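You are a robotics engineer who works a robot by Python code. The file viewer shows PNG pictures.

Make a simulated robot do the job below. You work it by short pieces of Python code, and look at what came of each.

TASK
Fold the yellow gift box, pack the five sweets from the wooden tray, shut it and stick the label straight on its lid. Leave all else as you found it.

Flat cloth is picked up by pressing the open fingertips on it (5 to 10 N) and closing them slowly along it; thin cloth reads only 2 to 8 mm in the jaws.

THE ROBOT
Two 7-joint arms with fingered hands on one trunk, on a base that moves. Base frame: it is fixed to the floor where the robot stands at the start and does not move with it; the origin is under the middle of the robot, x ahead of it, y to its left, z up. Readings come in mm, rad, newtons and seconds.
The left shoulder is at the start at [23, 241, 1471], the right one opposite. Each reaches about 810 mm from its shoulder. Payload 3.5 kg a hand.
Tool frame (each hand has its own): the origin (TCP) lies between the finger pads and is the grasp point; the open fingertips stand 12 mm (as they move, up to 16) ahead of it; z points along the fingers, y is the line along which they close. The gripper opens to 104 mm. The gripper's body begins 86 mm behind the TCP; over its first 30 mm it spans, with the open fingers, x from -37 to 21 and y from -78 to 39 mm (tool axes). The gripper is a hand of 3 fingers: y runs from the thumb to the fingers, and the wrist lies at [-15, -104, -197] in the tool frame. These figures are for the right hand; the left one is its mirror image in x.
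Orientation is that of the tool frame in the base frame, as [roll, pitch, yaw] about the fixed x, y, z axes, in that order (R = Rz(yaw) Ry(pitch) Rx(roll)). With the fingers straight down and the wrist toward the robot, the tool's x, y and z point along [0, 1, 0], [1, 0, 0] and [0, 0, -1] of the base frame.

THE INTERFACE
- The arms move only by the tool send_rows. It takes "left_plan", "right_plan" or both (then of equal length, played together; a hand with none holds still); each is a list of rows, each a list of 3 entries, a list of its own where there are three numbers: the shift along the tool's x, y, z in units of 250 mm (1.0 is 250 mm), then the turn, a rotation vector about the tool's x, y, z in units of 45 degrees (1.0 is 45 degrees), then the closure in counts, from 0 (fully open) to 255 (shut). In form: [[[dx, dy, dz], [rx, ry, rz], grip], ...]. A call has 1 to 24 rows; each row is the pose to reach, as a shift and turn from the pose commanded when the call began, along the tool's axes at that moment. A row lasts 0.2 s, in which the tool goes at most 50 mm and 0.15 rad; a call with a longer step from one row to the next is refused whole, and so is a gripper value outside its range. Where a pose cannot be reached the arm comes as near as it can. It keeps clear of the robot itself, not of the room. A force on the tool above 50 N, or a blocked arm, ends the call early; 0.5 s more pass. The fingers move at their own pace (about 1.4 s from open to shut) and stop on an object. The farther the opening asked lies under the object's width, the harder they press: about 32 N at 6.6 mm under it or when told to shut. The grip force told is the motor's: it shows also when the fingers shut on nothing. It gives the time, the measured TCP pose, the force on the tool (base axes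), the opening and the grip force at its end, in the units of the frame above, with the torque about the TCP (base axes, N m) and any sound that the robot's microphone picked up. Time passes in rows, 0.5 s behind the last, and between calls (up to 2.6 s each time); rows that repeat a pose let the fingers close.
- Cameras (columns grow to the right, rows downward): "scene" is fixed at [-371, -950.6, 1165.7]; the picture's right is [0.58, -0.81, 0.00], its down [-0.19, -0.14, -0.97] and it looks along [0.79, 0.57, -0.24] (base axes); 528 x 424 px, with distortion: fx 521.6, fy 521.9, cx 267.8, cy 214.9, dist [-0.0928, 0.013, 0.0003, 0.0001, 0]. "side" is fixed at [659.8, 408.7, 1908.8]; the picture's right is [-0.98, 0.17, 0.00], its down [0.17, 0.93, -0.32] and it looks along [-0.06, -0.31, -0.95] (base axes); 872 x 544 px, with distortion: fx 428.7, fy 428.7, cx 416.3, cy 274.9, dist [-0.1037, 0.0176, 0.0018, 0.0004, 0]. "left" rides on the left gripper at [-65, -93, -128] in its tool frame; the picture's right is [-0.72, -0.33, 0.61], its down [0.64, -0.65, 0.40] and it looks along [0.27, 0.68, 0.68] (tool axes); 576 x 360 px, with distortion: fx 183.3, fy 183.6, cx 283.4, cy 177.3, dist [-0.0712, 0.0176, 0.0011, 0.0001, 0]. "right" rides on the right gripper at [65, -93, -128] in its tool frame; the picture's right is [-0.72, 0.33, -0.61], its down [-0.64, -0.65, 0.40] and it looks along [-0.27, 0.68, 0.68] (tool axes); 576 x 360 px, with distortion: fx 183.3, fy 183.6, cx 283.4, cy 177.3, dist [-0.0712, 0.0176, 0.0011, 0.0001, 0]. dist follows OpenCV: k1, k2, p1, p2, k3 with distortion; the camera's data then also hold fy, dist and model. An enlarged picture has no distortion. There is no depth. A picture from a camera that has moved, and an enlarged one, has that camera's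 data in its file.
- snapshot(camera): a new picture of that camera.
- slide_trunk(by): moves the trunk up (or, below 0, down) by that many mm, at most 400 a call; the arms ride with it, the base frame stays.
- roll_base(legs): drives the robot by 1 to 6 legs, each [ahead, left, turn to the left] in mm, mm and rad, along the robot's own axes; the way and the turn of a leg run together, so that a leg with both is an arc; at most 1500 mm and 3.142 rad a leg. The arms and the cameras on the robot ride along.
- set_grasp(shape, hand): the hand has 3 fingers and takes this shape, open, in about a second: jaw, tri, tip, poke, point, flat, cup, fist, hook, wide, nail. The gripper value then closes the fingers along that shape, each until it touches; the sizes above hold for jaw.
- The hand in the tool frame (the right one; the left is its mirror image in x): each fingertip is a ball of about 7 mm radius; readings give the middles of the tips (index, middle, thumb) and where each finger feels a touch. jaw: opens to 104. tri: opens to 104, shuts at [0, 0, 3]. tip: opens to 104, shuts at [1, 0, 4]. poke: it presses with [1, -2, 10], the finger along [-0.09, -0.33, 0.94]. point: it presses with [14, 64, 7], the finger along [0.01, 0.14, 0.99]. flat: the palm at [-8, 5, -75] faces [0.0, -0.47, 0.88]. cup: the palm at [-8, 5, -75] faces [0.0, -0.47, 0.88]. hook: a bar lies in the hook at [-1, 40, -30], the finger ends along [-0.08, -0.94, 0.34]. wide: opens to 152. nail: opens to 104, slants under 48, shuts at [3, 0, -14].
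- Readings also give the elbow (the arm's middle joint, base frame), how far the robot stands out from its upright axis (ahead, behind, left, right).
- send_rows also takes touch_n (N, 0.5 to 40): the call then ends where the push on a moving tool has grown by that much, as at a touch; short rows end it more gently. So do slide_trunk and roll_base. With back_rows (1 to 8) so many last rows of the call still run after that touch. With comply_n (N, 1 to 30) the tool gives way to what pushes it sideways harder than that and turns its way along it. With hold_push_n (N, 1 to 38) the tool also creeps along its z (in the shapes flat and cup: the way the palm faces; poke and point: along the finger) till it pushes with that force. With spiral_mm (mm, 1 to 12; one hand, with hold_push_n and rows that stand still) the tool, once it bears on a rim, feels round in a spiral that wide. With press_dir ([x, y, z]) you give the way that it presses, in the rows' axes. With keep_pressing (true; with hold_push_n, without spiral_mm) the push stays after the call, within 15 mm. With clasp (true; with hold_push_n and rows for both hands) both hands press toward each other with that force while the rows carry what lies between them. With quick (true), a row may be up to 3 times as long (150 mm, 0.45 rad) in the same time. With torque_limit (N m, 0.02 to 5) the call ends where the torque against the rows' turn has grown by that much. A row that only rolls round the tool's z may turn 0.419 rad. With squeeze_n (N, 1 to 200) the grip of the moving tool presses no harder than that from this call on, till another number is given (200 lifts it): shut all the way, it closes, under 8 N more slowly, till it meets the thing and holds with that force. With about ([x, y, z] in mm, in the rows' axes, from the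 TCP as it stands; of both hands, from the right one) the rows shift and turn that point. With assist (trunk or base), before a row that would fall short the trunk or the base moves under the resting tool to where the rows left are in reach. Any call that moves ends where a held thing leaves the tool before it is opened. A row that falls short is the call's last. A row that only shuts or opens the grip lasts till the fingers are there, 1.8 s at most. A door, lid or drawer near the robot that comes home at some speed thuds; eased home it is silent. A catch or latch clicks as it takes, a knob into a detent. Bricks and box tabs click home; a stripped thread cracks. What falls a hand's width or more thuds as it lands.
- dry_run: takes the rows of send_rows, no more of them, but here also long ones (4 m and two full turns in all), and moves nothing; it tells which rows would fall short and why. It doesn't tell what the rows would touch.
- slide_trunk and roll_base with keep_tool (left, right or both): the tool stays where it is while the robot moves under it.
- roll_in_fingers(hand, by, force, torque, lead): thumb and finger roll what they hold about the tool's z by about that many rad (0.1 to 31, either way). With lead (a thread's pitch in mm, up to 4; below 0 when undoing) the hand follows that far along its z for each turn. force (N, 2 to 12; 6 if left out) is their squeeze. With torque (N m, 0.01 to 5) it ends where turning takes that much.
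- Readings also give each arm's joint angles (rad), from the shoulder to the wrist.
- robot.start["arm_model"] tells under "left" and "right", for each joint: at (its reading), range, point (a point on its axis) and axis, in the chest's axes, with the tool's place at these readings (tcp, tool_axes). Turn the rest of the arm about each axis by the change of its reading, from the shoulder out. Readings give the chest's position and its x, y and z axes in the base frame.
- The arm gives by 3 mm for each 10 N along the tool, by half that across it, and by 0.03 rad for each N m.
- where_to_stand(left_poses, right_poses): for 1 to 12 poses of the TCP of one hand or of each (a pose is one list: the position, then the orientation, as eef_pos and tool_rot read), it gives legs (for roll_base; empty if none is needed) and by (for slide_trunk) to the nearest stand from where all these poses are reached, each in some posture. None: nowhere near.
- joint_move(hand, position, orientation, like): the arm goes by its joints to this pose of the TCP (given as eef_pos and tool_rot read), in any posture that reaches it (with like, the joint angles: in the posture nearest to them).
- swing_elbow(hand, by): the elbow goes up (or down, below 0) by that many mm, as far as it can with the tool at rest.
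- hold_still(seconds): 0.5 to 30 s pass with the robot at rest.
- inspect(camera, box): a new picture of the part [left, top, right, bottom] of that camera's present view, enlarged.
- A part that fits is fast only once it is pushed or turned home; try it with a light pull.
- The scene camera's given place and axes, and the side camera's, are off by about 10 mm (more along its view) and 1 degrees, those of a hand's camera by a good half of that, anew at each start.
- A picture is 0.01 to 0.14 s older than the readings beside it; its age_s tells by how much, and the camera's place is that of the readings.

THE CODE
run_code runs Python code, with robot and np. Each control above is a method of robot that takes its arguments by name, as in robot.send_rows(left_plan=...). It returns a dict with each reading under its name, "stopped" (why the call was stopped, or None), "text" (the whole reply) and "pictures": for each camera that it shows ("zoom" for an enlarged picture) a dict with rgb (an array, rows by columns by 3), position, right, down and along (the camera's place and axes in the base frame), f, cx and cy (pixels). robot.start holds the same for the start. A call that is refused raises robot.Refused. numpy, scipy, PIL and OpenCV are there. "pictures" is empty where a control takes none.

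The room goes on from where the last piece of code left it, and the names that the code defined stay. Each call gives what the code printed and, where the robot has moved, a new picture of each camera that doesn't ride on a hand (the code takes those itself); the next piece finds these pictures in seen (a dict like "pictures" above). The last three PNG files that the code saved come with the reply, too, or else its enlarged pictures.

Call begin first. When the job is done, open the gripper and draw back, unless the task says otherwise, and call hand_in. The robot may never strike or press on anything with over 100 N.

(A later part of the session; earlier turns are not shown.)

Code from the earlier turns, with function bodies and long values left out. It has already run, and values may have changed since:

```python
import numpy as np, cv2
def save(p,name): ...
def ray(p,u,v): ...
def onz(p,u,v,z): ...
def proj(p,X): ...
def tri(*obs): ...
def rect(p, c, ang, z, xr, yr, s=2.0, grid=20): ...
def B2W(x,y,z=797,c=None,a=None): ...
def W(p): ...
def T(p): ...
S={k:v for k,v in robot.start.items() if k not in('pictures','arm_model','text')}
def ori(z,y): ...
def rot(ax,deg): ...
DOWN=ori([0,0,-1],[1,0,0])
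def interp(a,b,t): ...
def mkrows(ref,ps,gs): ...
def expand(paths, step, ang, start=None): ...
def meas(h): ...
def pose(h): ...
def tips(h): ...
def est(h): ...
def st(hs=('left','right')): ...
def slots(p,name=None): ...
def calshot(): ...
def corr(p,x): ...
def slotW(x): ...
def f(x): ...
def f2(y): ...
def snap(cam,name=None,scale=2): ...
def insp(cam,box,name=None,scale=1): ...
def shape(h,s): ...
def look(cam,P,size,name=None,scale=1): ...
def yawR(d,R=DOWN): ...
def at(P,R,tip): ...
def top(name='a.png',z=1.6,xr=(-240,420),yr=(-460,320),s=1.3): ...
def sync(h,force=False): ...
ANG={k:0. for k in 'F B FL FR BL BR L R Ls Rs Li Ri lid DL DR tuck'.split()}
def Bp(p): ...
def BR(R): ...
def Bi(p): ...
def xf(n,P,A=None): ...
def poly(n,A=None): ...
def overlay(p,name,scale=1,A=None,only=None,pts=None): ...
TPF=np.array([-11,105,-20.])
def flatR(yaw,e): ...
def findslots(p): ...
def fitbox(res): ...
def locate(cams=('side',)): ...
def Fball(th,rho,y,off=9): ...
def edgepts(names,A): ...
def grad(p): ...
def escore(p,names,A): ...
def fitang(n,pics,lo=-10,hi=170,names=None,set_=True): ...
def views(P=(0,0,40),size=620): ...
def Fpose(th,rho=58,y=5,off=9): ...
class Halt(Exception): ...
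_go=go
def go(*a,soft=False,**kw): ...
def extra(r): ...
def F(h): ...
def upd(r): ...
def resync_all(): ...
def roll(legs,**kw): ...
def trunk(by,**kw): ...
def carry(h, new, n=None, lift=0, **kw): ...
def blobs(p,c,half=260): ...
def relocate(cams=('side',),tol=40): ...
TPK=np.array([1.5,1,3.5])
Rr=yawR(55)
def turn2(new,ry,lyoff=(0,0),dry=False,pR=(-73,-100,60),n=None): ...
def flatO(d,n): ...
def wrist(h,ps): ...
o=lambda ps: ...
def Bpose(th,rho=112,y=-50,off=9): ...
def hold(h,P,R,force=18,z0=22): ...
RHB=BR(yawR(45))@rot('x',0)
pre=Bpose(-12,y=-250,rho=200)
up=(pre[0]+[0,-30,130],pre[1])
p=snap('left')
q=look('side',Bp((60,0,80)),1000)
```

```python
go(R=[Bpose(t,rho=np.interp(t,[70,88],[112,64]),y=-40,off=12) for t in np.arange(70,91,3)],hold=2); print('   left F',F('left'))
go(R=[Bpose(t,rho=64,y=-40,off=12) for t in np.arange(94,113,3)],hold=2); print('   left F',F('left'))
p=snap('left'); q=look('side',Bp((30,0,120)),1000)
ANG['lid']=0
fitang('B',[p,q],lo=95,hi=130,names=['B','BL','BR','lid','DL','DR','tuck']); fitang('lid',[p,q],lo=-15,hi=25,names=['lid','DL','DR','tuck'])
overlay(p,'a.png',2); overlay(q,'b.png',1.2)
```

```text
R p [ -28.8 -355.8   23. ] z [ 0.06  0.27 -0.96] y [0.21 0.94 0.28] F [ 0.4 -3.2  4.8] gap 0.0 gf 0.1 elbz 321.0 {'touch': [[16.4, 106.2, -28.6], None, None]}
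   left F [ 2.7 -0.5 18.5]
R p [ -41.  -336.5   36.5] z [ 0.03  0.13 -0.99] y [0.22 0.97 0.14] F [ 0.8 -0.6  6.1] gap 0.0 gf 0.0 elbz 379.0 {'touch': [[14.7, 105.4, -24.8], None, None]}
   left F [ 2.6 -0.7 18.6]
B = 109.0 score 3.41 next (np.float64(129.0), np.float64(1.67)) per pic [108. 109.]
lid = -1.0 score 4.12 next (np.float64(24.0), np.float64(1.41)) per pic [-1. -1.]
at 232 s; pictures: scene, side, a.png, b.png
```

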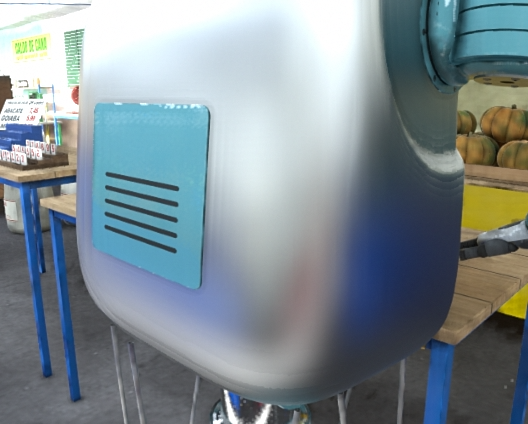

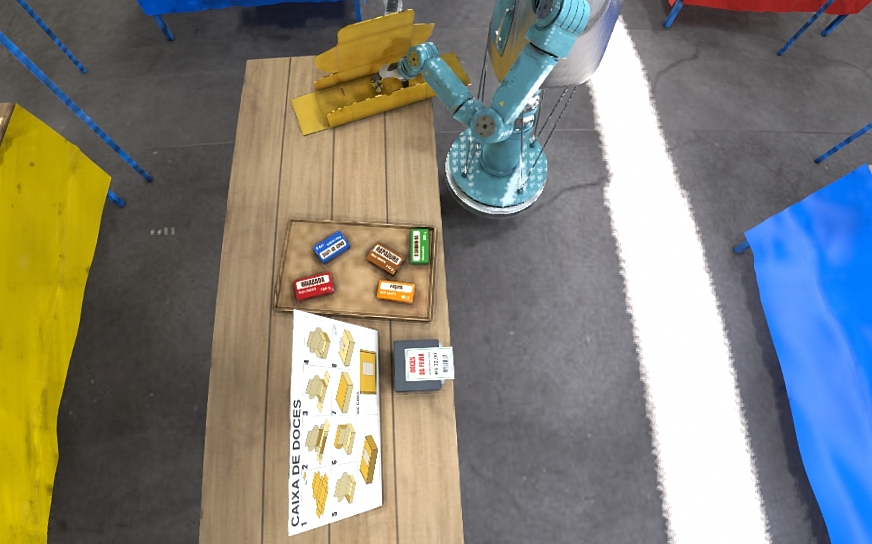

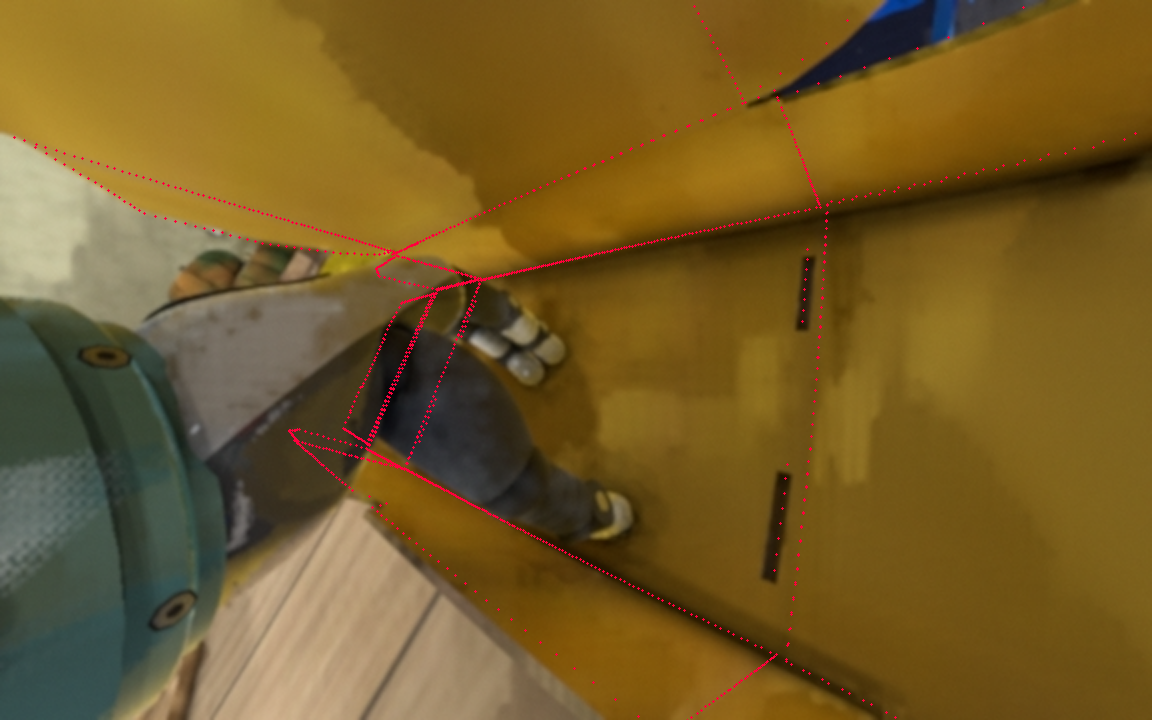

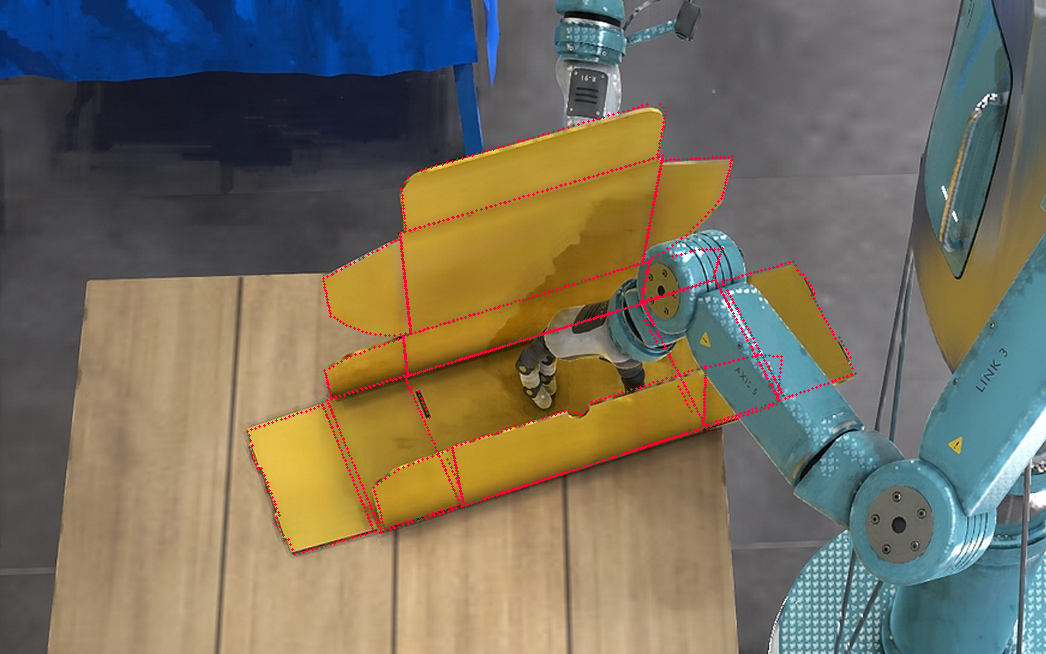

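```python
go(R=[Bpose(t,rho=64,y=-40,off=12) for t in (114,116,118,120)],hold=2); print('   left F',F('left'))
p=snap('left'); q=look('side',Bp((30,0,120)),1000)
fitang('B',[p,q],lo=105,hi=130,names=['B','BL','BR','lid','DL','DR','tuck'])
go(R=[Bpose(t,rho=64,y=-40,off=12) for t in np.arange(115,69,-5)],hold=4)
upd(robot.hold_still(seconds=1.5))
p=snap('left'); q=look('side',Bp((30,0,120)),1000)
fitang('B',[p,q],lo=75,hi=105,names=['B','BL','BR','lid','DL','DR','tuck']); fitang('lid',[p,q],lo=-15,hi=25,names=['lid','DL','DR','tuck'])
fitang('F',[p,q],lo=80,hi=100,names=['F','FL','FR'])
overlay(p,'a.png',2); overlay(q,'b.png',1.2)
```

```text
R p [ -43.2 -327.3   39.9] z [ 0.02  0.09 -1.  ] y [0.22 0.97 0.09] F [0.9 0.8 7.3] gap 0.0 gf 0.1 elbz 389.0 {'touch': [[15.0, 102.8, -22.4], None, None]}
   left F [ 2.5 -0.6 18.5]
B = 116.0 score 3.25 next (np.float64(129.0), np.float64(1.83)) per pic [116. 116.]
R p [ -21.9 -370.1   10.7] z [ 0.09  0.39 -0.92] y [0.2 0.9 0.4] F [ 0.1 -4.5 11.7] gap 0.0 gf 0.1 elbz 288.0 {'touch': [[16.5, 104.0, -23.9], None, None]}
B = 75.0 score 2.62 next (np.float64(83.0), np.float64(1.4)) per pic [83. 75.]
lid = -5.0 score 3.24 next (np.float64(-11.0), np.float64(2.3)) per pic [18. -5.]
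F = 88.0 score 2.66 next (np.float64(94.0), np.float64(1.56)) per pic [88. 92.]
at 238 s; pictures: scene, side, a.png, b.png
```

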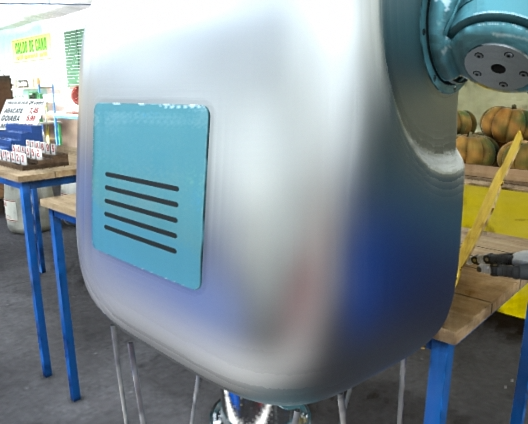

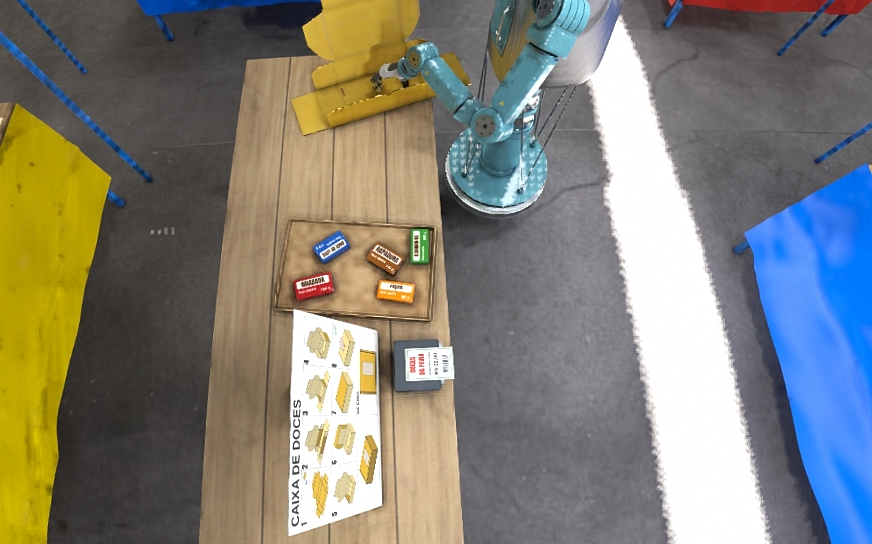

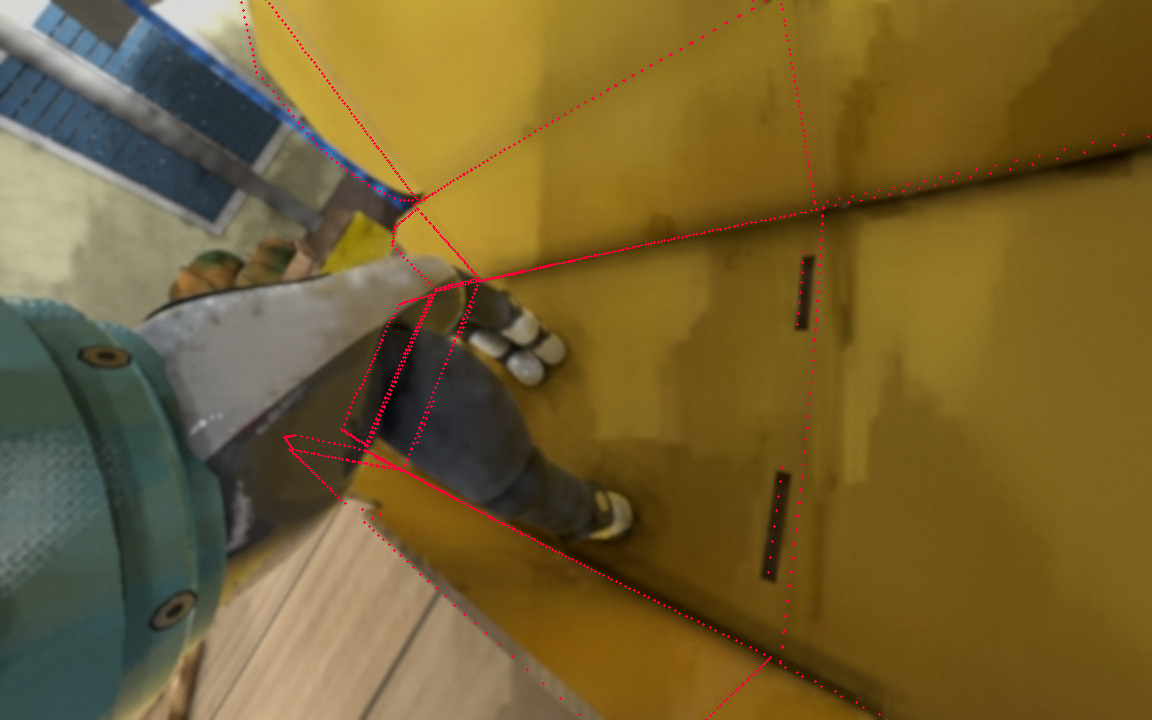

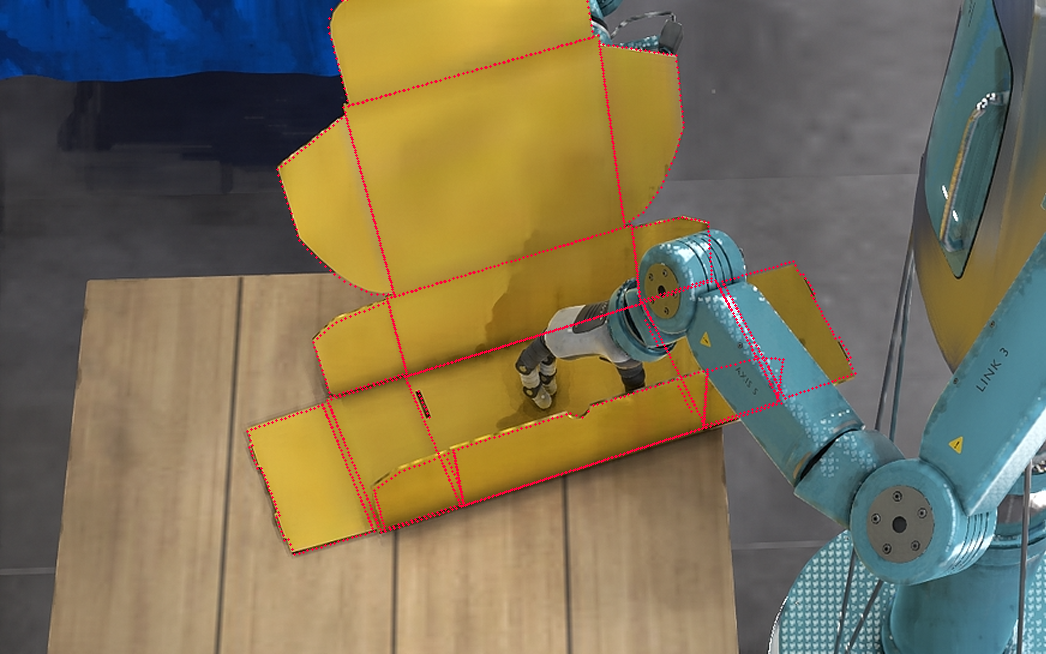

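```python
print(S['right_fingertips'],[Bi(t) for t in tips('right')])
look('right',Bp((110,-50,70)),160,'c.png',1.3)
go(R=Bpose(70,rho=72,y=-40,off=12),hold=2); print([Bi(t) for t in tips('right')])
go(R=Bpose(70,rho=80,y=-40,off=14),hold=2); print([Bi(t) for t in tips('right')])
go(R=Bpose(66,rho=84,y=-40,off=26),step=5,hold=3)
upd(robot.hold_still(seconds=1.5))
p=snap('left'); q=look('side',Bp((30,0,120)),1000); ANG['lid']=0; ANG['F']=91
fitang('B',[p,q],lo=60,hi=105,names=['B','BL','BR','lid','DL','DR','tuck']); fitang('lid',[p,q],lo=-15,hi=25,names=['lid','DL','DR','tuck'])
overlay(p,'a.png',2); overlay(q,'b.png',1.2)
```

```text
[[12.0, 97.5, -25.1], [-11.3, 103.1, -15.6], [40.0, 56.9, -46.7]] [array([113.6, -64.1,  75.3]), array([118.5, -39.6,  68.7]), array([ 137.5, -112.2,   79. ])]
R p [ -20.5 -373.9   14.4] z [ 0.08  0.38 -0.92] y [0.21 0.9  0.39] F [ 1.5 -4.2 10.2] gap 96.1 gf 0.0 elbz 292.0 {'touch': [[15.7, 100.2, -19.5], None, None]}
[array([120.9, -63.9,  69.8]), array([122.5, -38.9,  68.9]), array([ 141.3, -111.8,   79.7])]
R p [ -22.3 -377.1   15.4] z [ 0.08  0.35 -0.94] y [0.2  0.91 0.35] F [ 1.1 -0.6  2.5] gap 96.1 gf 0.0 elbz 300.0 
[array([121.9, -69.5,  63.2]), array([122.9, -41.2,  66.5]), array([ 141.7, -113.8,   79.3])]
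R p [ -16.2 -394.2    8.7] z [ 0.08  0.36 -0.93] y [0.2  0.91 0.37] F [-0.2  0.1  0.2] gap 96.1 gf 0.0 elbz 290.0 
B = 68.0 score 3.53 next (np.float64(62.0), np.float64(2.01)) per pic [67. 68.]
lid = -1.0 score 3.64 next (np.float64(5.0), np.float64(2.62)) per pic [-1.  0.]
at 243 s; pictures: scene, side, c.png, a.png, b.png
```

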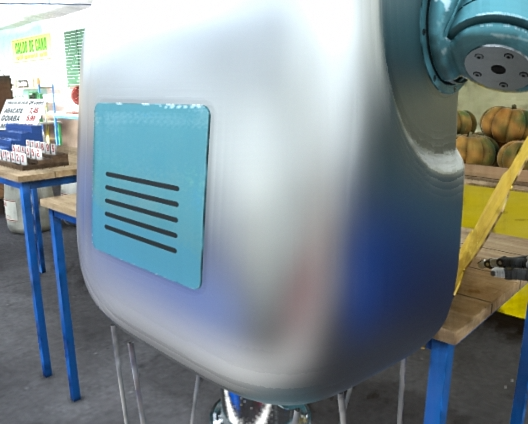

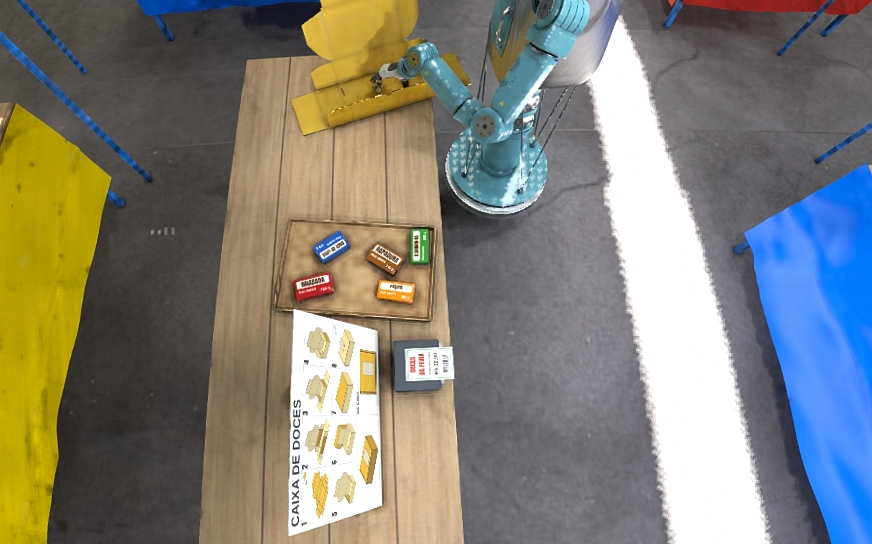

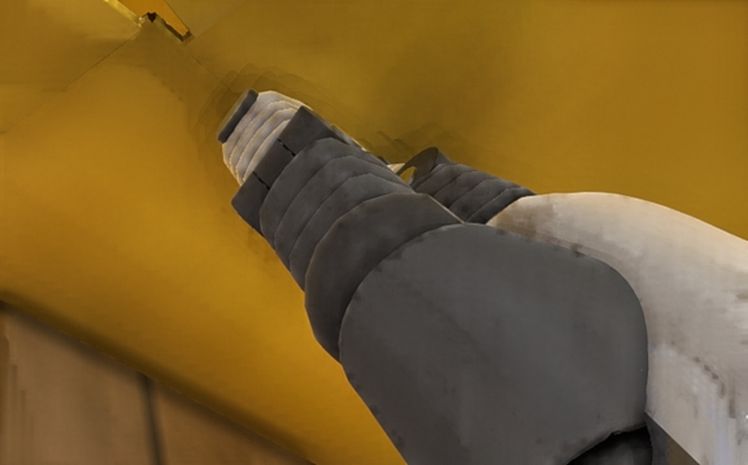

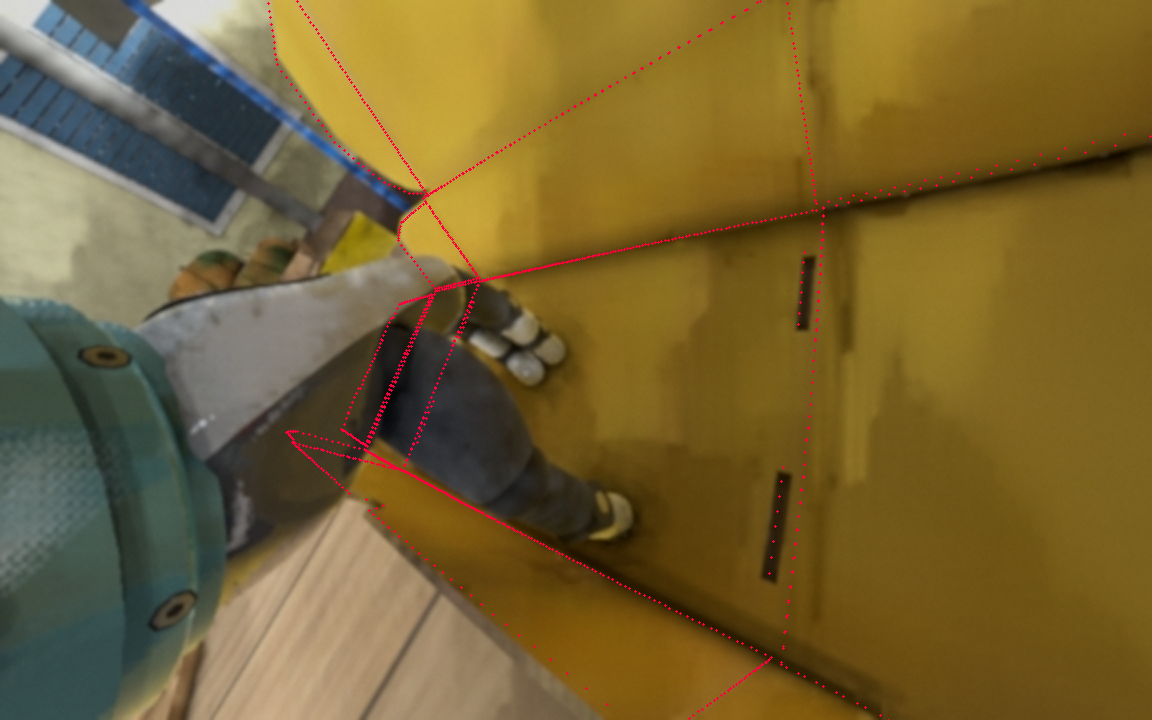

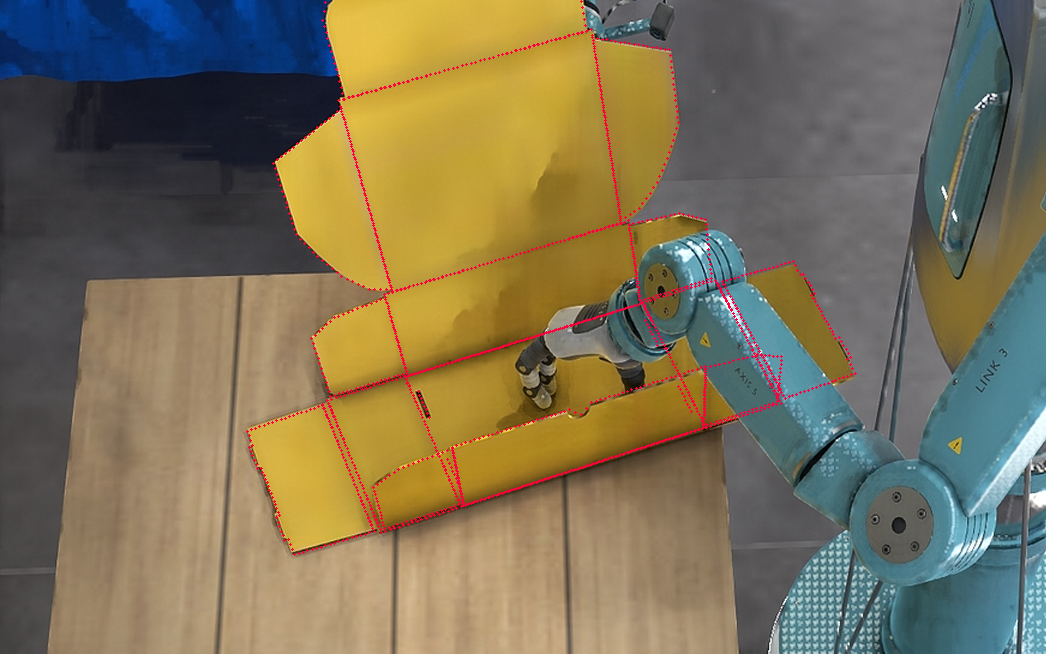

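```python
def Bp2(t,off=12): return Bpose(t,rho=54,y=-35,off=off)
go(R=Bp2(66,24),step=10)
for a,b in[(68,81),(83,96),(98,111),(113,123)]:
    go(R=[Bp2(t) for t in np.arange(a,b,3)],hold=3); print('   ',[Bi(t).round() for t in tips('right')[:2]])
def measB(lo,hi):
    p=snap('left'); q=look('side',Bp((30,0,120)),1000); ANG['lid']=0
    fitang('B',[p,q],lo=lo,hi=hi,names=['B','BL','BR','lid','DL','DR','tuck']); return p,q
measB(100,135)
go(R=[Bp2(t) for t in np.arange(119,97,-3)],hold=3); measB(85,120)
go(R=[Bp2(t) for t in np.arange(95,72,-3)],hold=3); p,q=measB(60,105)
overlay(q,'b.png',1.2)
```

```text
R p [ -13.5 -377.   -15.9] z [ 0.08  0.36 -0.93] y [0.2  0.91 0.37] F [-0.5 -0.3  0.2] gap 96.1 gf 0.0 elbz 276.0 
R p [ -23.1 -361.1    2.6] z [ 0.07  0.29 -0.96] y [0.21 0.93 0.3 ] F [ 0.4 -1.  -0.3] gap 0.0 gf 0.0 elbz 301.0 {'touch': [[15.7, 105.3, -25.6], None, None]}
    [array([100., -59.,  55.]), array([105., -35.,  47.])]
R p [ -27.8 -351.9   12.3] z [ 0.04  0.21 -0.98] y [0.21 0.95 0.21] F [ 0.5 -0.9  0.1] gap 0.0 gf 0.1 elbz 333.0 {'touch': [[16.3, 102.7, -22.9], None, None]}
    [array([ 88., -59.,  56.]), array([ 91., -35.,  48.])]
R p [ -33.6 -342.2   23.2] z [ 0.03  0.12 -0.99] y [0.21 0.97 0.13] F [ 0.8 -1.7 -0.3] gap 0.0 gf 0.0 elbz 360.0 {'touch': [[16.6, 106.0, -26.4], None, None]}
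    [array([ 72., -58.,  61.]), array([ 79., -36.,  52.])]
R p [ -38.9 -331.3   26. ] z [ 0.01  0.07 -1.  ] y [0.22 0.97 0.07] F [ 1.4 -2.5  0.6] gap 0.0 gf 0.1 elbz 385.0 {'touch': [[15.8, 103.8, -25.6], None, None]}
    [array([ 59., -60.,  58.]), array([ 66., -37.,  49.])]
B = 133.0 score 3.85 next (np.float64(119.0), np.float64(2.81)) per pic [132. 133.]
R p [ -29.9 -348.7   16.8] z [ 0.04  0.19 -0.98] y [0.21 0.96 0.19] F [ 0.3 -0.6  0.5] gap 0.0 gf 0.2 elbz 338.0 {'touch': [[15.8, 103.7, -24.0], None, None]}
B = 98.0 score 3.5 next (np.float64(105.0), np.float64(1.41)) per pic [97. 98.]
R p [ -21.5 -362.5   -4. ] z [ 0.07  0.31 -0.95] y [0.2  0.93 0.32] F [-0.2  0.4 -0.2] gap 0.0 gf 0.0 elbz 292.0 
B = 85.0 score 4.0 next (np.float64(94.0), np.float64(1.49)) per pic [84. 85.]
at 258 s; pictures: scene, side, b.png
```

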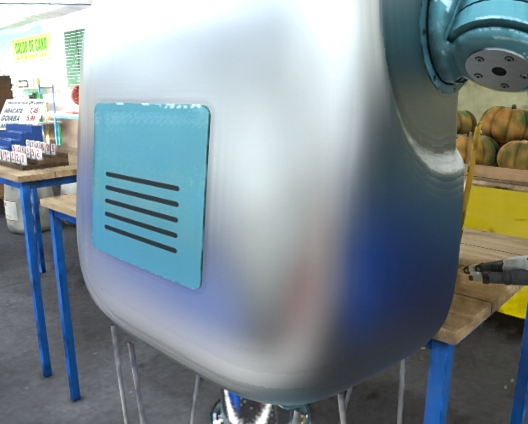

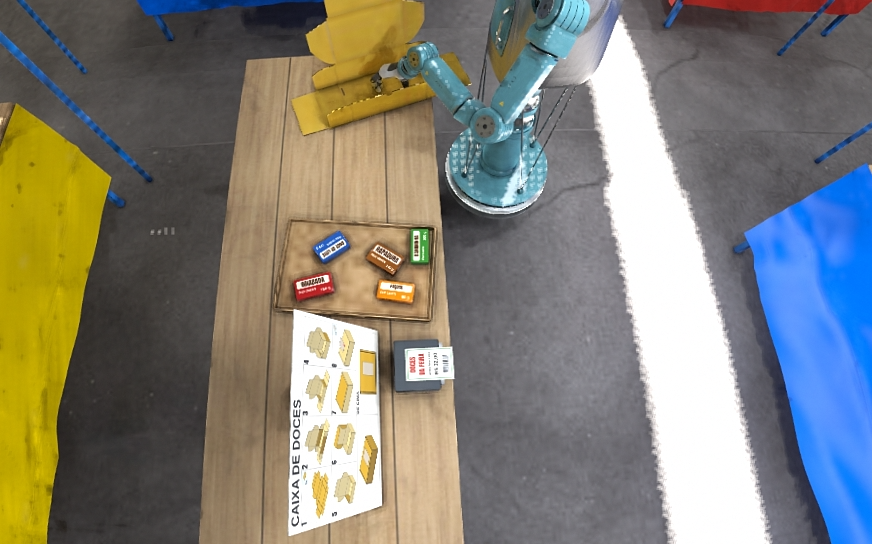

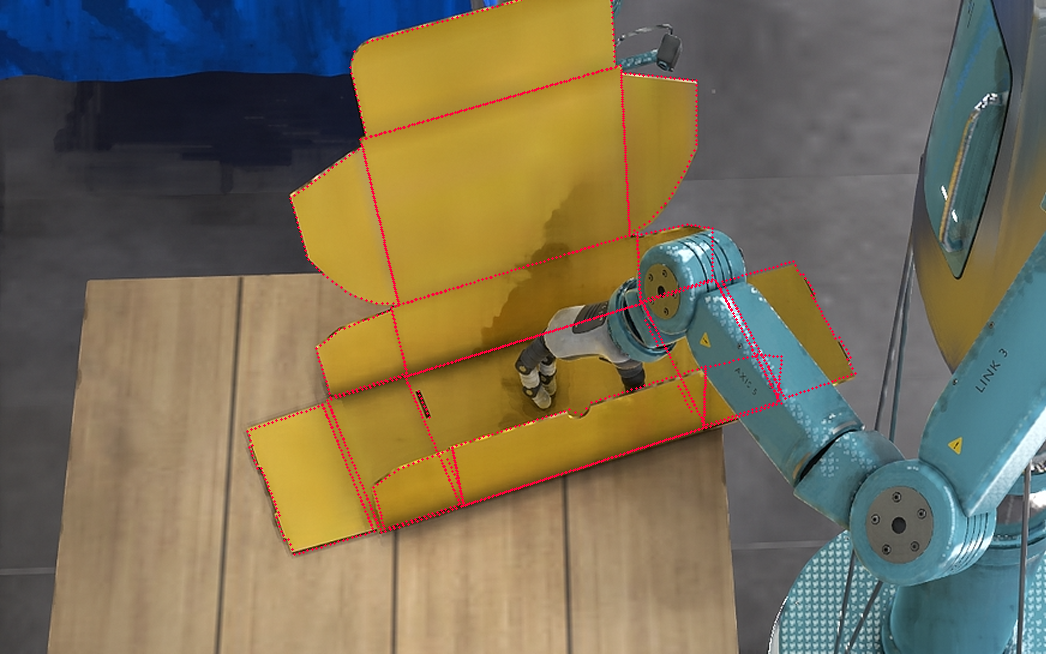

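```python
upd(robot.hold_still(seconds=8)); measB(70,100)
go(R=[Bp2(t) for t in np.arange(80,127.1,3.6)]+[Bp2(126.5)],hold=5); print('   ',[Bi(t).round() for t in tips('right')[:2]],F('left'))
p,q=measB(105,145); overlay(q,'a.png',1.2)
go(R=[Bp2(t) for t in np.arange(123,72,-3)],hold=3); upd(robot.hold_still(seconds=2)); p,q=measB(70,105)
overlay(q,'b.png',1.2)
```

```text
B = 85.0 score 4.01 next (np.float64(94.0), np.float64(1.5)) per pic [84. 85.]
R p [ -39.2 -326.4   25.5] z [ 0.01  0.07 -1.  ] y [0.22 0.97 0.07] F [ 1.1 -2.9  0.6] gap 0.0 gf 0.1 elbz 388.0 {'touch': [[17.4, 105.1, -25.7], None, None]}
    [array([ 53., -57.,  58.]), array([ 60., -35.,  47.])] [ 1.9 -0.4 18.9]
B = 133.0 score 3.95 next (np.float64(123.0), np.float64(2.89)) per pic [133. 133.]
R p [ -22.  -362.    -2.5] z [ 0.07  0.31 -0.95] y [0.2  0.93 0.32] F [ 0.1 -0.  -0.2] gap 95.8 gf 0.1 elbz 293.0 
B = 92.0 score 3.69 next (np.float64(99.0), np.float64(1.54)) per pic [91. 92.]
at 276 s; pictures: scene, side, a.png, b.png
```

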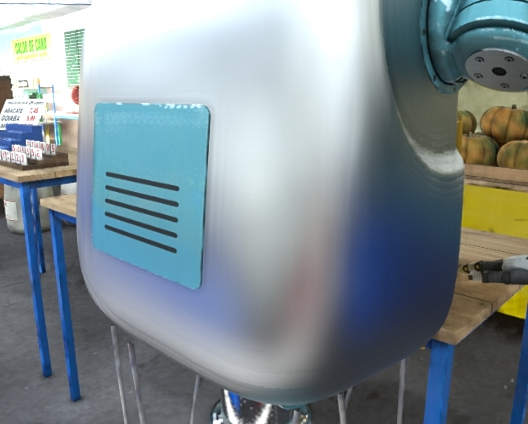

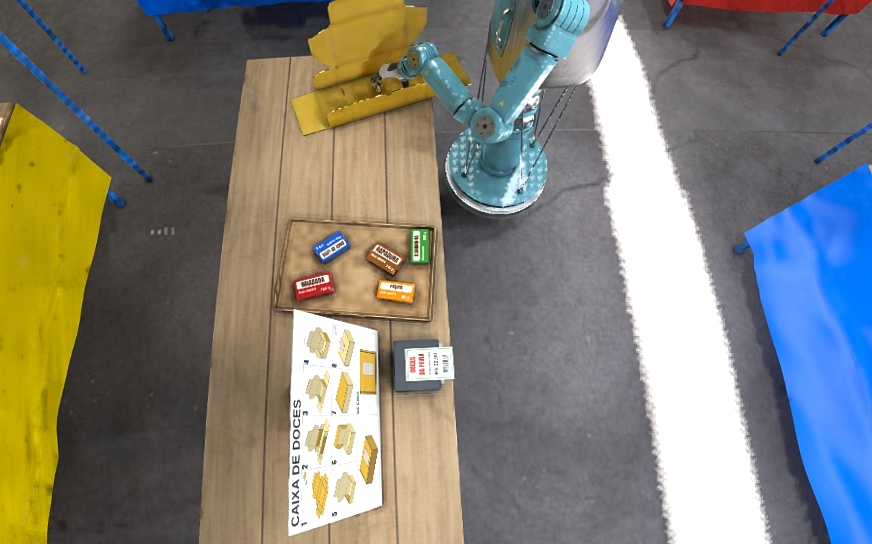

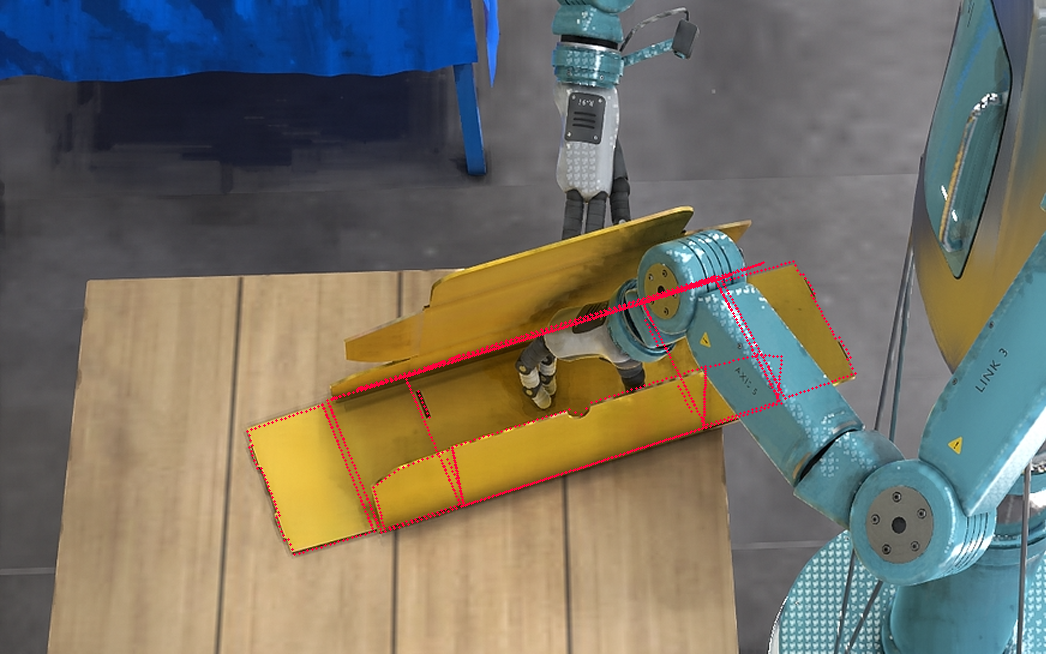

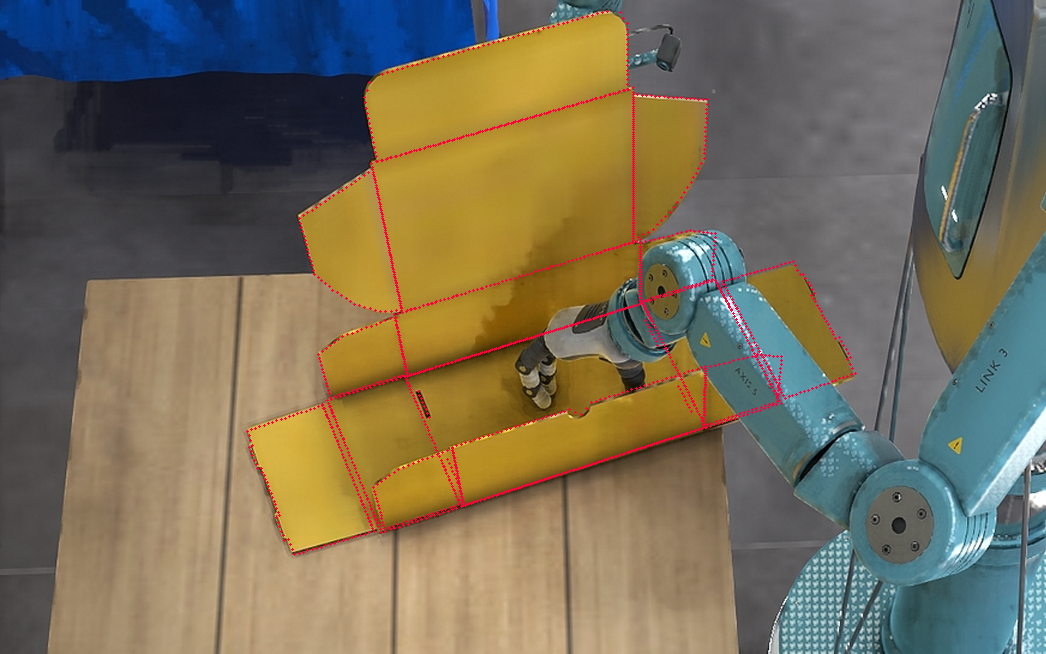

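```python
ANG['B']=92
go(R=[(pose('right')[0]+[-10,-80,30],None),((-130,-520,130),yawR(30))],quiet=True)
go(L=(pose('left')[0]+[0,0,30],None),quiet=True)
go(L=[(Bp((-40,-30,125)),None),((-60,20,130),yawR(-30))],quiet=True)
trunk(110)
roll([[-70,0,0]])
go(R=((-200,-500,200),yawR(30)),quiet=True)
shape('right','poke')
roll([[0,165,0]]); st()
relocate()
p=look('side',Bp((0,0,60)),1100); overlay(p,'a.png',1.2)
```

```text
L p [ -32.4 -143.7   29.7] z [-0.  0. -1.] y [ 0.9  -0.43 -0.  ] F [ 0.2  0.3 -1.2] gap 86.1 gf 0.0 elbz 187.0 
STOPPED stopped in row 1 (left hand): the held thing left the tool; the commanded pose is now the measured one
Traceback (most recent call last):
  File "code39", line 4, in <module>
    go(L=(pose('left')[0]+[0,0,30],None),quiet=True)
    ~~^^^^^^^^^^^^^^^^^^^^^^^^^^^^^^^^^^^^^^^^^^^^^^
  File "code25", line 7, in go
    if 'out of reach' in r['text'] or (r['stopped'] and 'touch_n' not in kw and 'torque_limit' not in kw): raise Halt('halted')
                                                                                                           ^^^^^^^^^^^^^^^^^^^^
Halt: halted
at 282 s; pictures: scene, side
```

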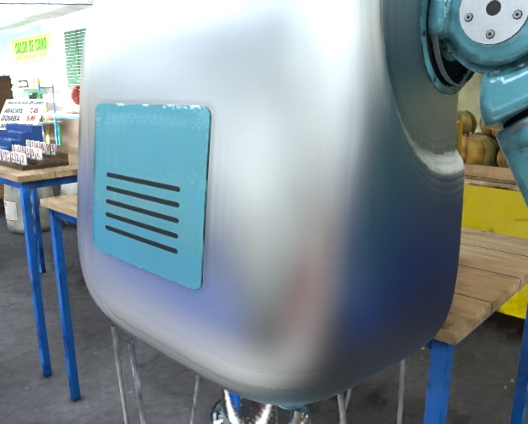

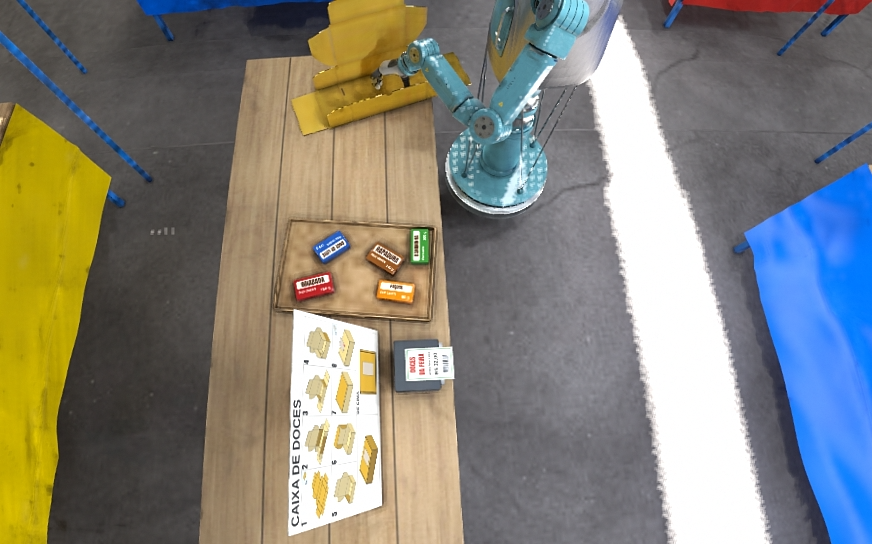

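```python
go(L=[(Bp((-29,-30,125)),None),((-60,20,130),yawR(-30))],quiet=True)
trunk(110)
roll([[-70,0,0]])
go(R=((-200,-500,200),yawR(30)),quiet=True)
shape('right','poke')
roll([[0,165,0]]); st()
relocate()
p=look('side',Bp((0,0,60)),1100); overlay(p,'a.png',1.2)
```

```text
chest [-469.  -227.9  535.3] None
chest [-540.1 -227.7  535.8] [19.4, -594.9, -0.137] None
chest [-537.6  -67.5  535. ] [38.1, -434.4, -0.136] None
L p [-128.1  180.9  241.4] z [ 0.  0. -1.] y [ 0.87 -0.49 -0.  ] F [-0.5 -0.1 -0.3] gap 86.1 gf 0.0 elbz 387.0 
R p [-199.6 -338.3  202.9] z [ 0.  0. -1.] y [0.87 0.5  0.  ] F [-0.8  0.2  0.9] gap 0.2 gf 0.1 elbz 245.0 
box {'x': 7.1, 'y': -159.8, 'yaw': -71.2} 2 res 0.0
at 291 s; pictures: scene, side, a.png
```

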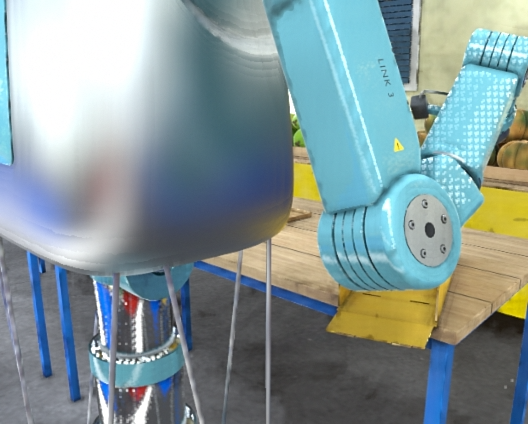

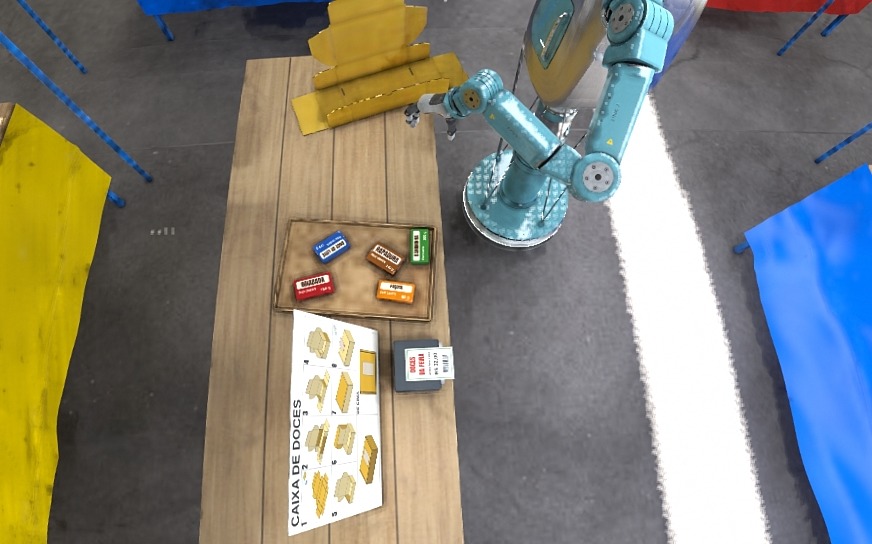

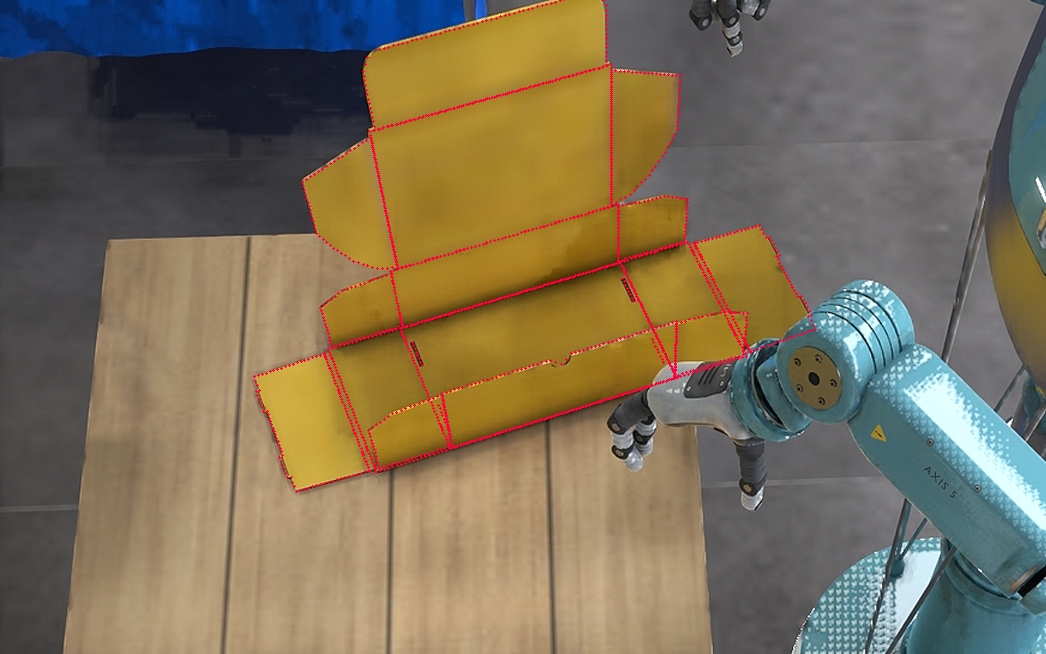

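```python
Rl=BR(yawR(10))
go(L=[(Bp((-82.5,35,130)),Rl),(Bp((-82.5,35,50)),Rl)],dry=True)
go(L=[(Bp((-82.5,35,130)),Rl),(Bp((-82.5,35,50)),Rl)],quiet=True)
go(L=[(None,None,200),(None,None,255)],squeeze_n=15,hold=3)
Rr=yawR(10)
go(R=[((-210,-200,160),Rr),(at(Bp((-104,-100,130)),Rr,TPK),Rr),(at(Bp((-104,-100,60)),Rr,TPK),Rr),(at(Bp((-92,-100,60)),Rr,TPK),Rr)],quiet=True)
pL=Bi(pose('left')[0])
turn2((-5,-115,-35),(10,30),(10,0),pR=(-91,-100,60),dry=True)
turn2((-5,-115,-35),(10,30),(10,0),pR=(-91,-100,60))
turn2((-20,-75,0),(30,55),(0,0),pR=(-91,-100,60))
go(R=[(pose('right')[0]+[-12,0,0],None),(pose('right')[0]+[-12,0,70],None),((-150,-340,140),yawR(30))],quiet=True)
go(L=(None,None,0),quiet=True)
go(L=[(pose('left')[0]+[0,0,70],None),((-130,120,140),None)],quiet=True)
relocate()
p=look('side',Bp((0,0,60)),1100); overlay(p,'a.png',1.2)
```

```text
DRY left hand would fall short: row 12 (row 12: the arm is stretched; short by 9.0 mm and 0.0 rad; the last pose is in reach with the trunk moved by -100.0 mm; with assist the robot looks for a place from which the rows are in reach)
left fingertips at the last pose, as now bent (base frame): [[616.0, -556.0, 846.0], [632.0, -550.0, 846.0], [586.0, -461.0, 847.0]]
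   resync left [-1.8  3.   7.2] 0.007
  >> left hand out of reach, approached as far as the arm can: row 12 (row 12: the arm is stretched; short by 9.0 mm and 0.0 rad)
Traceback (most recent call last):
  File "code41", line 4, in <module>
    go(L=[(Bp((-82.5,35,130)),Rl),(Bp((-82.5,35,50)),Rl)],quiet=True)
    ~~^^^^^^^^^^^^^^^^^^^^^^^^^^^^^^^^^^^^^^^^^^^^^^^^^^^^^^^^^^^^^^^
  File "code25", line 7, in go
    if 'out of reach' in r['text'] or (r['stopped'] and 'touch_n' not in kw and 'torque_limit' not in kw): raise Halt('halted')
                                                                                                           ^^^^^^^^^^^^^^^^^^^^
Halt: halted
at 294 s; pictures: scene, side
```

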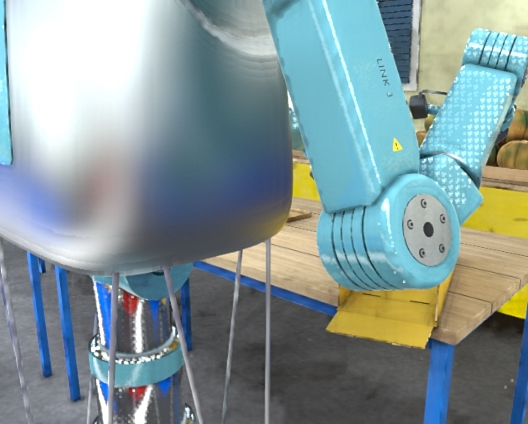

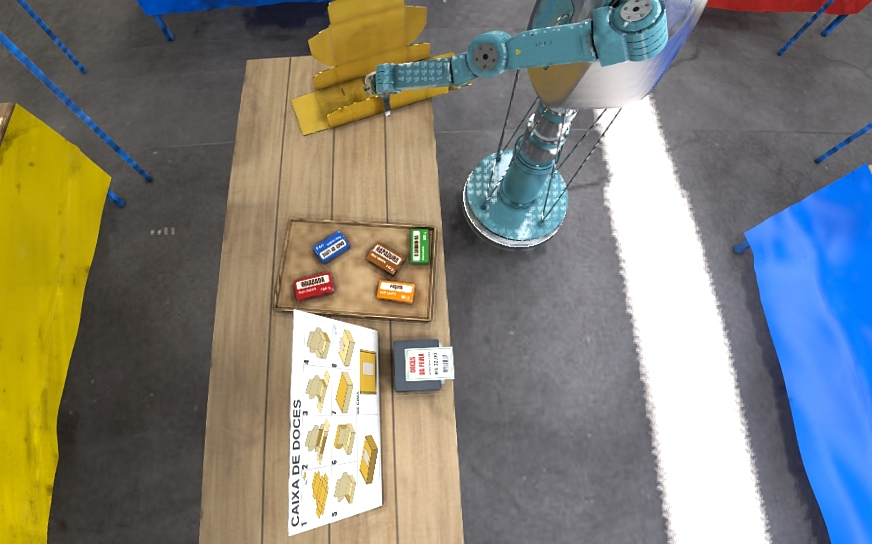

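```python
roll([[60,0,0]],keep_tool='both'); st()
def chk(**kw):
    r=_go(dry=True,**kw)
    if 'fall short' in r['text']: raise Halt('dry')
_go0=_go
def dryq(**kw):
    import io,contextlib
    with contextlib.redirect_stdout(io.StringIO()): r=_go(dry=True,**kw)
    return r['text'].split('\n')[0] if 'fall short' in r['text'] else None
def mv(L=None,R=None,**kw):
    t=dryq(L=L,R=R,**{k:kw[k] for k in('step','ang') if k in kw})
    if t: print('DRY',t); raise Halt('dry')
    kw.setdefault('quiet',True); return go(L=L,R=R,**kw)
mv(L=(Bp((-82.5,35,50)),Rl))
go(L=[(None,None,200),(None,None,255)],squeeze_n=15,hold=3)
Rr=yawR(10)
mv(R=[((-200,-200,150),Rr),(at(Bp((-104,-100,130)),Rr,TPK),Rr),(at(Bp((-104,-100,60)),Rr,TPK),Rr),(at(Bp((-92,-100,60)),Rr,TPK),Rr)])
pL=Bi(pose('left')[0])
turn2((-5,-115,-35),(10,30),(10,0),pR=(-91,-100,60))
turn2((-20,-75,0),(30,55),(0,0),pR=(-91,-100,60))
mv(R=[(pose('right')[0]+[-12,0,0],None),(pose('right')[0]+[-12,0,70],None),((-130,-340,140),yawR(30))])
go(L=(None,None,0),quiet=True,soft=True)
mv(L=[(pose('left')[0]+[0,0,70],None),((-110,120,140),None)])
relocate()
p=look('side',Bp((0,0,60)),1100); overlay(p,'a.png',1.2)
```

```text
>> cut short: leg 1
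chest [-533.6  -65.6  533.7] [43.4, -431.1, -0.136] None
L p [ 12.6 -67.5  57.2] z [ 0. -0. -1.] y [ 0.48 -0.88  0.  ] F [-1.   0.2 -0.2] gap 86.1 gf 0.1 elbz 404.0 
R p [-198.2 -339.4  202.3] z [ 0.  0. -1.] y [0.87 0.5  0.  ] F [0.6 1.1 0.3] gap 0.2 gf 0.0 elbz 247.0 
DRY left hand would fall short: row 1 (row 1: the arm is stretched; short by 3.0 mm and 0.0 rad; the last pose is in reach with the trunk moved by -100.0 mm; with assist the robot looks for a place from which the rows are in reach)
Traceback (most recent call last):
  File "code42", line 15, in <module>
    mv(L=(Bp((-82.5,35,50)),Rl))
    ~~^^^^^^^^^^^^^^^^^^^^^^^^^^
  File "code42", line 13, in mv
    if t: print('DRY',t); raise Halt('dry')
                          ^^^^^^^^^^^^^^^^^
Halt: dry
at 295 s; pictures: scene, side
```

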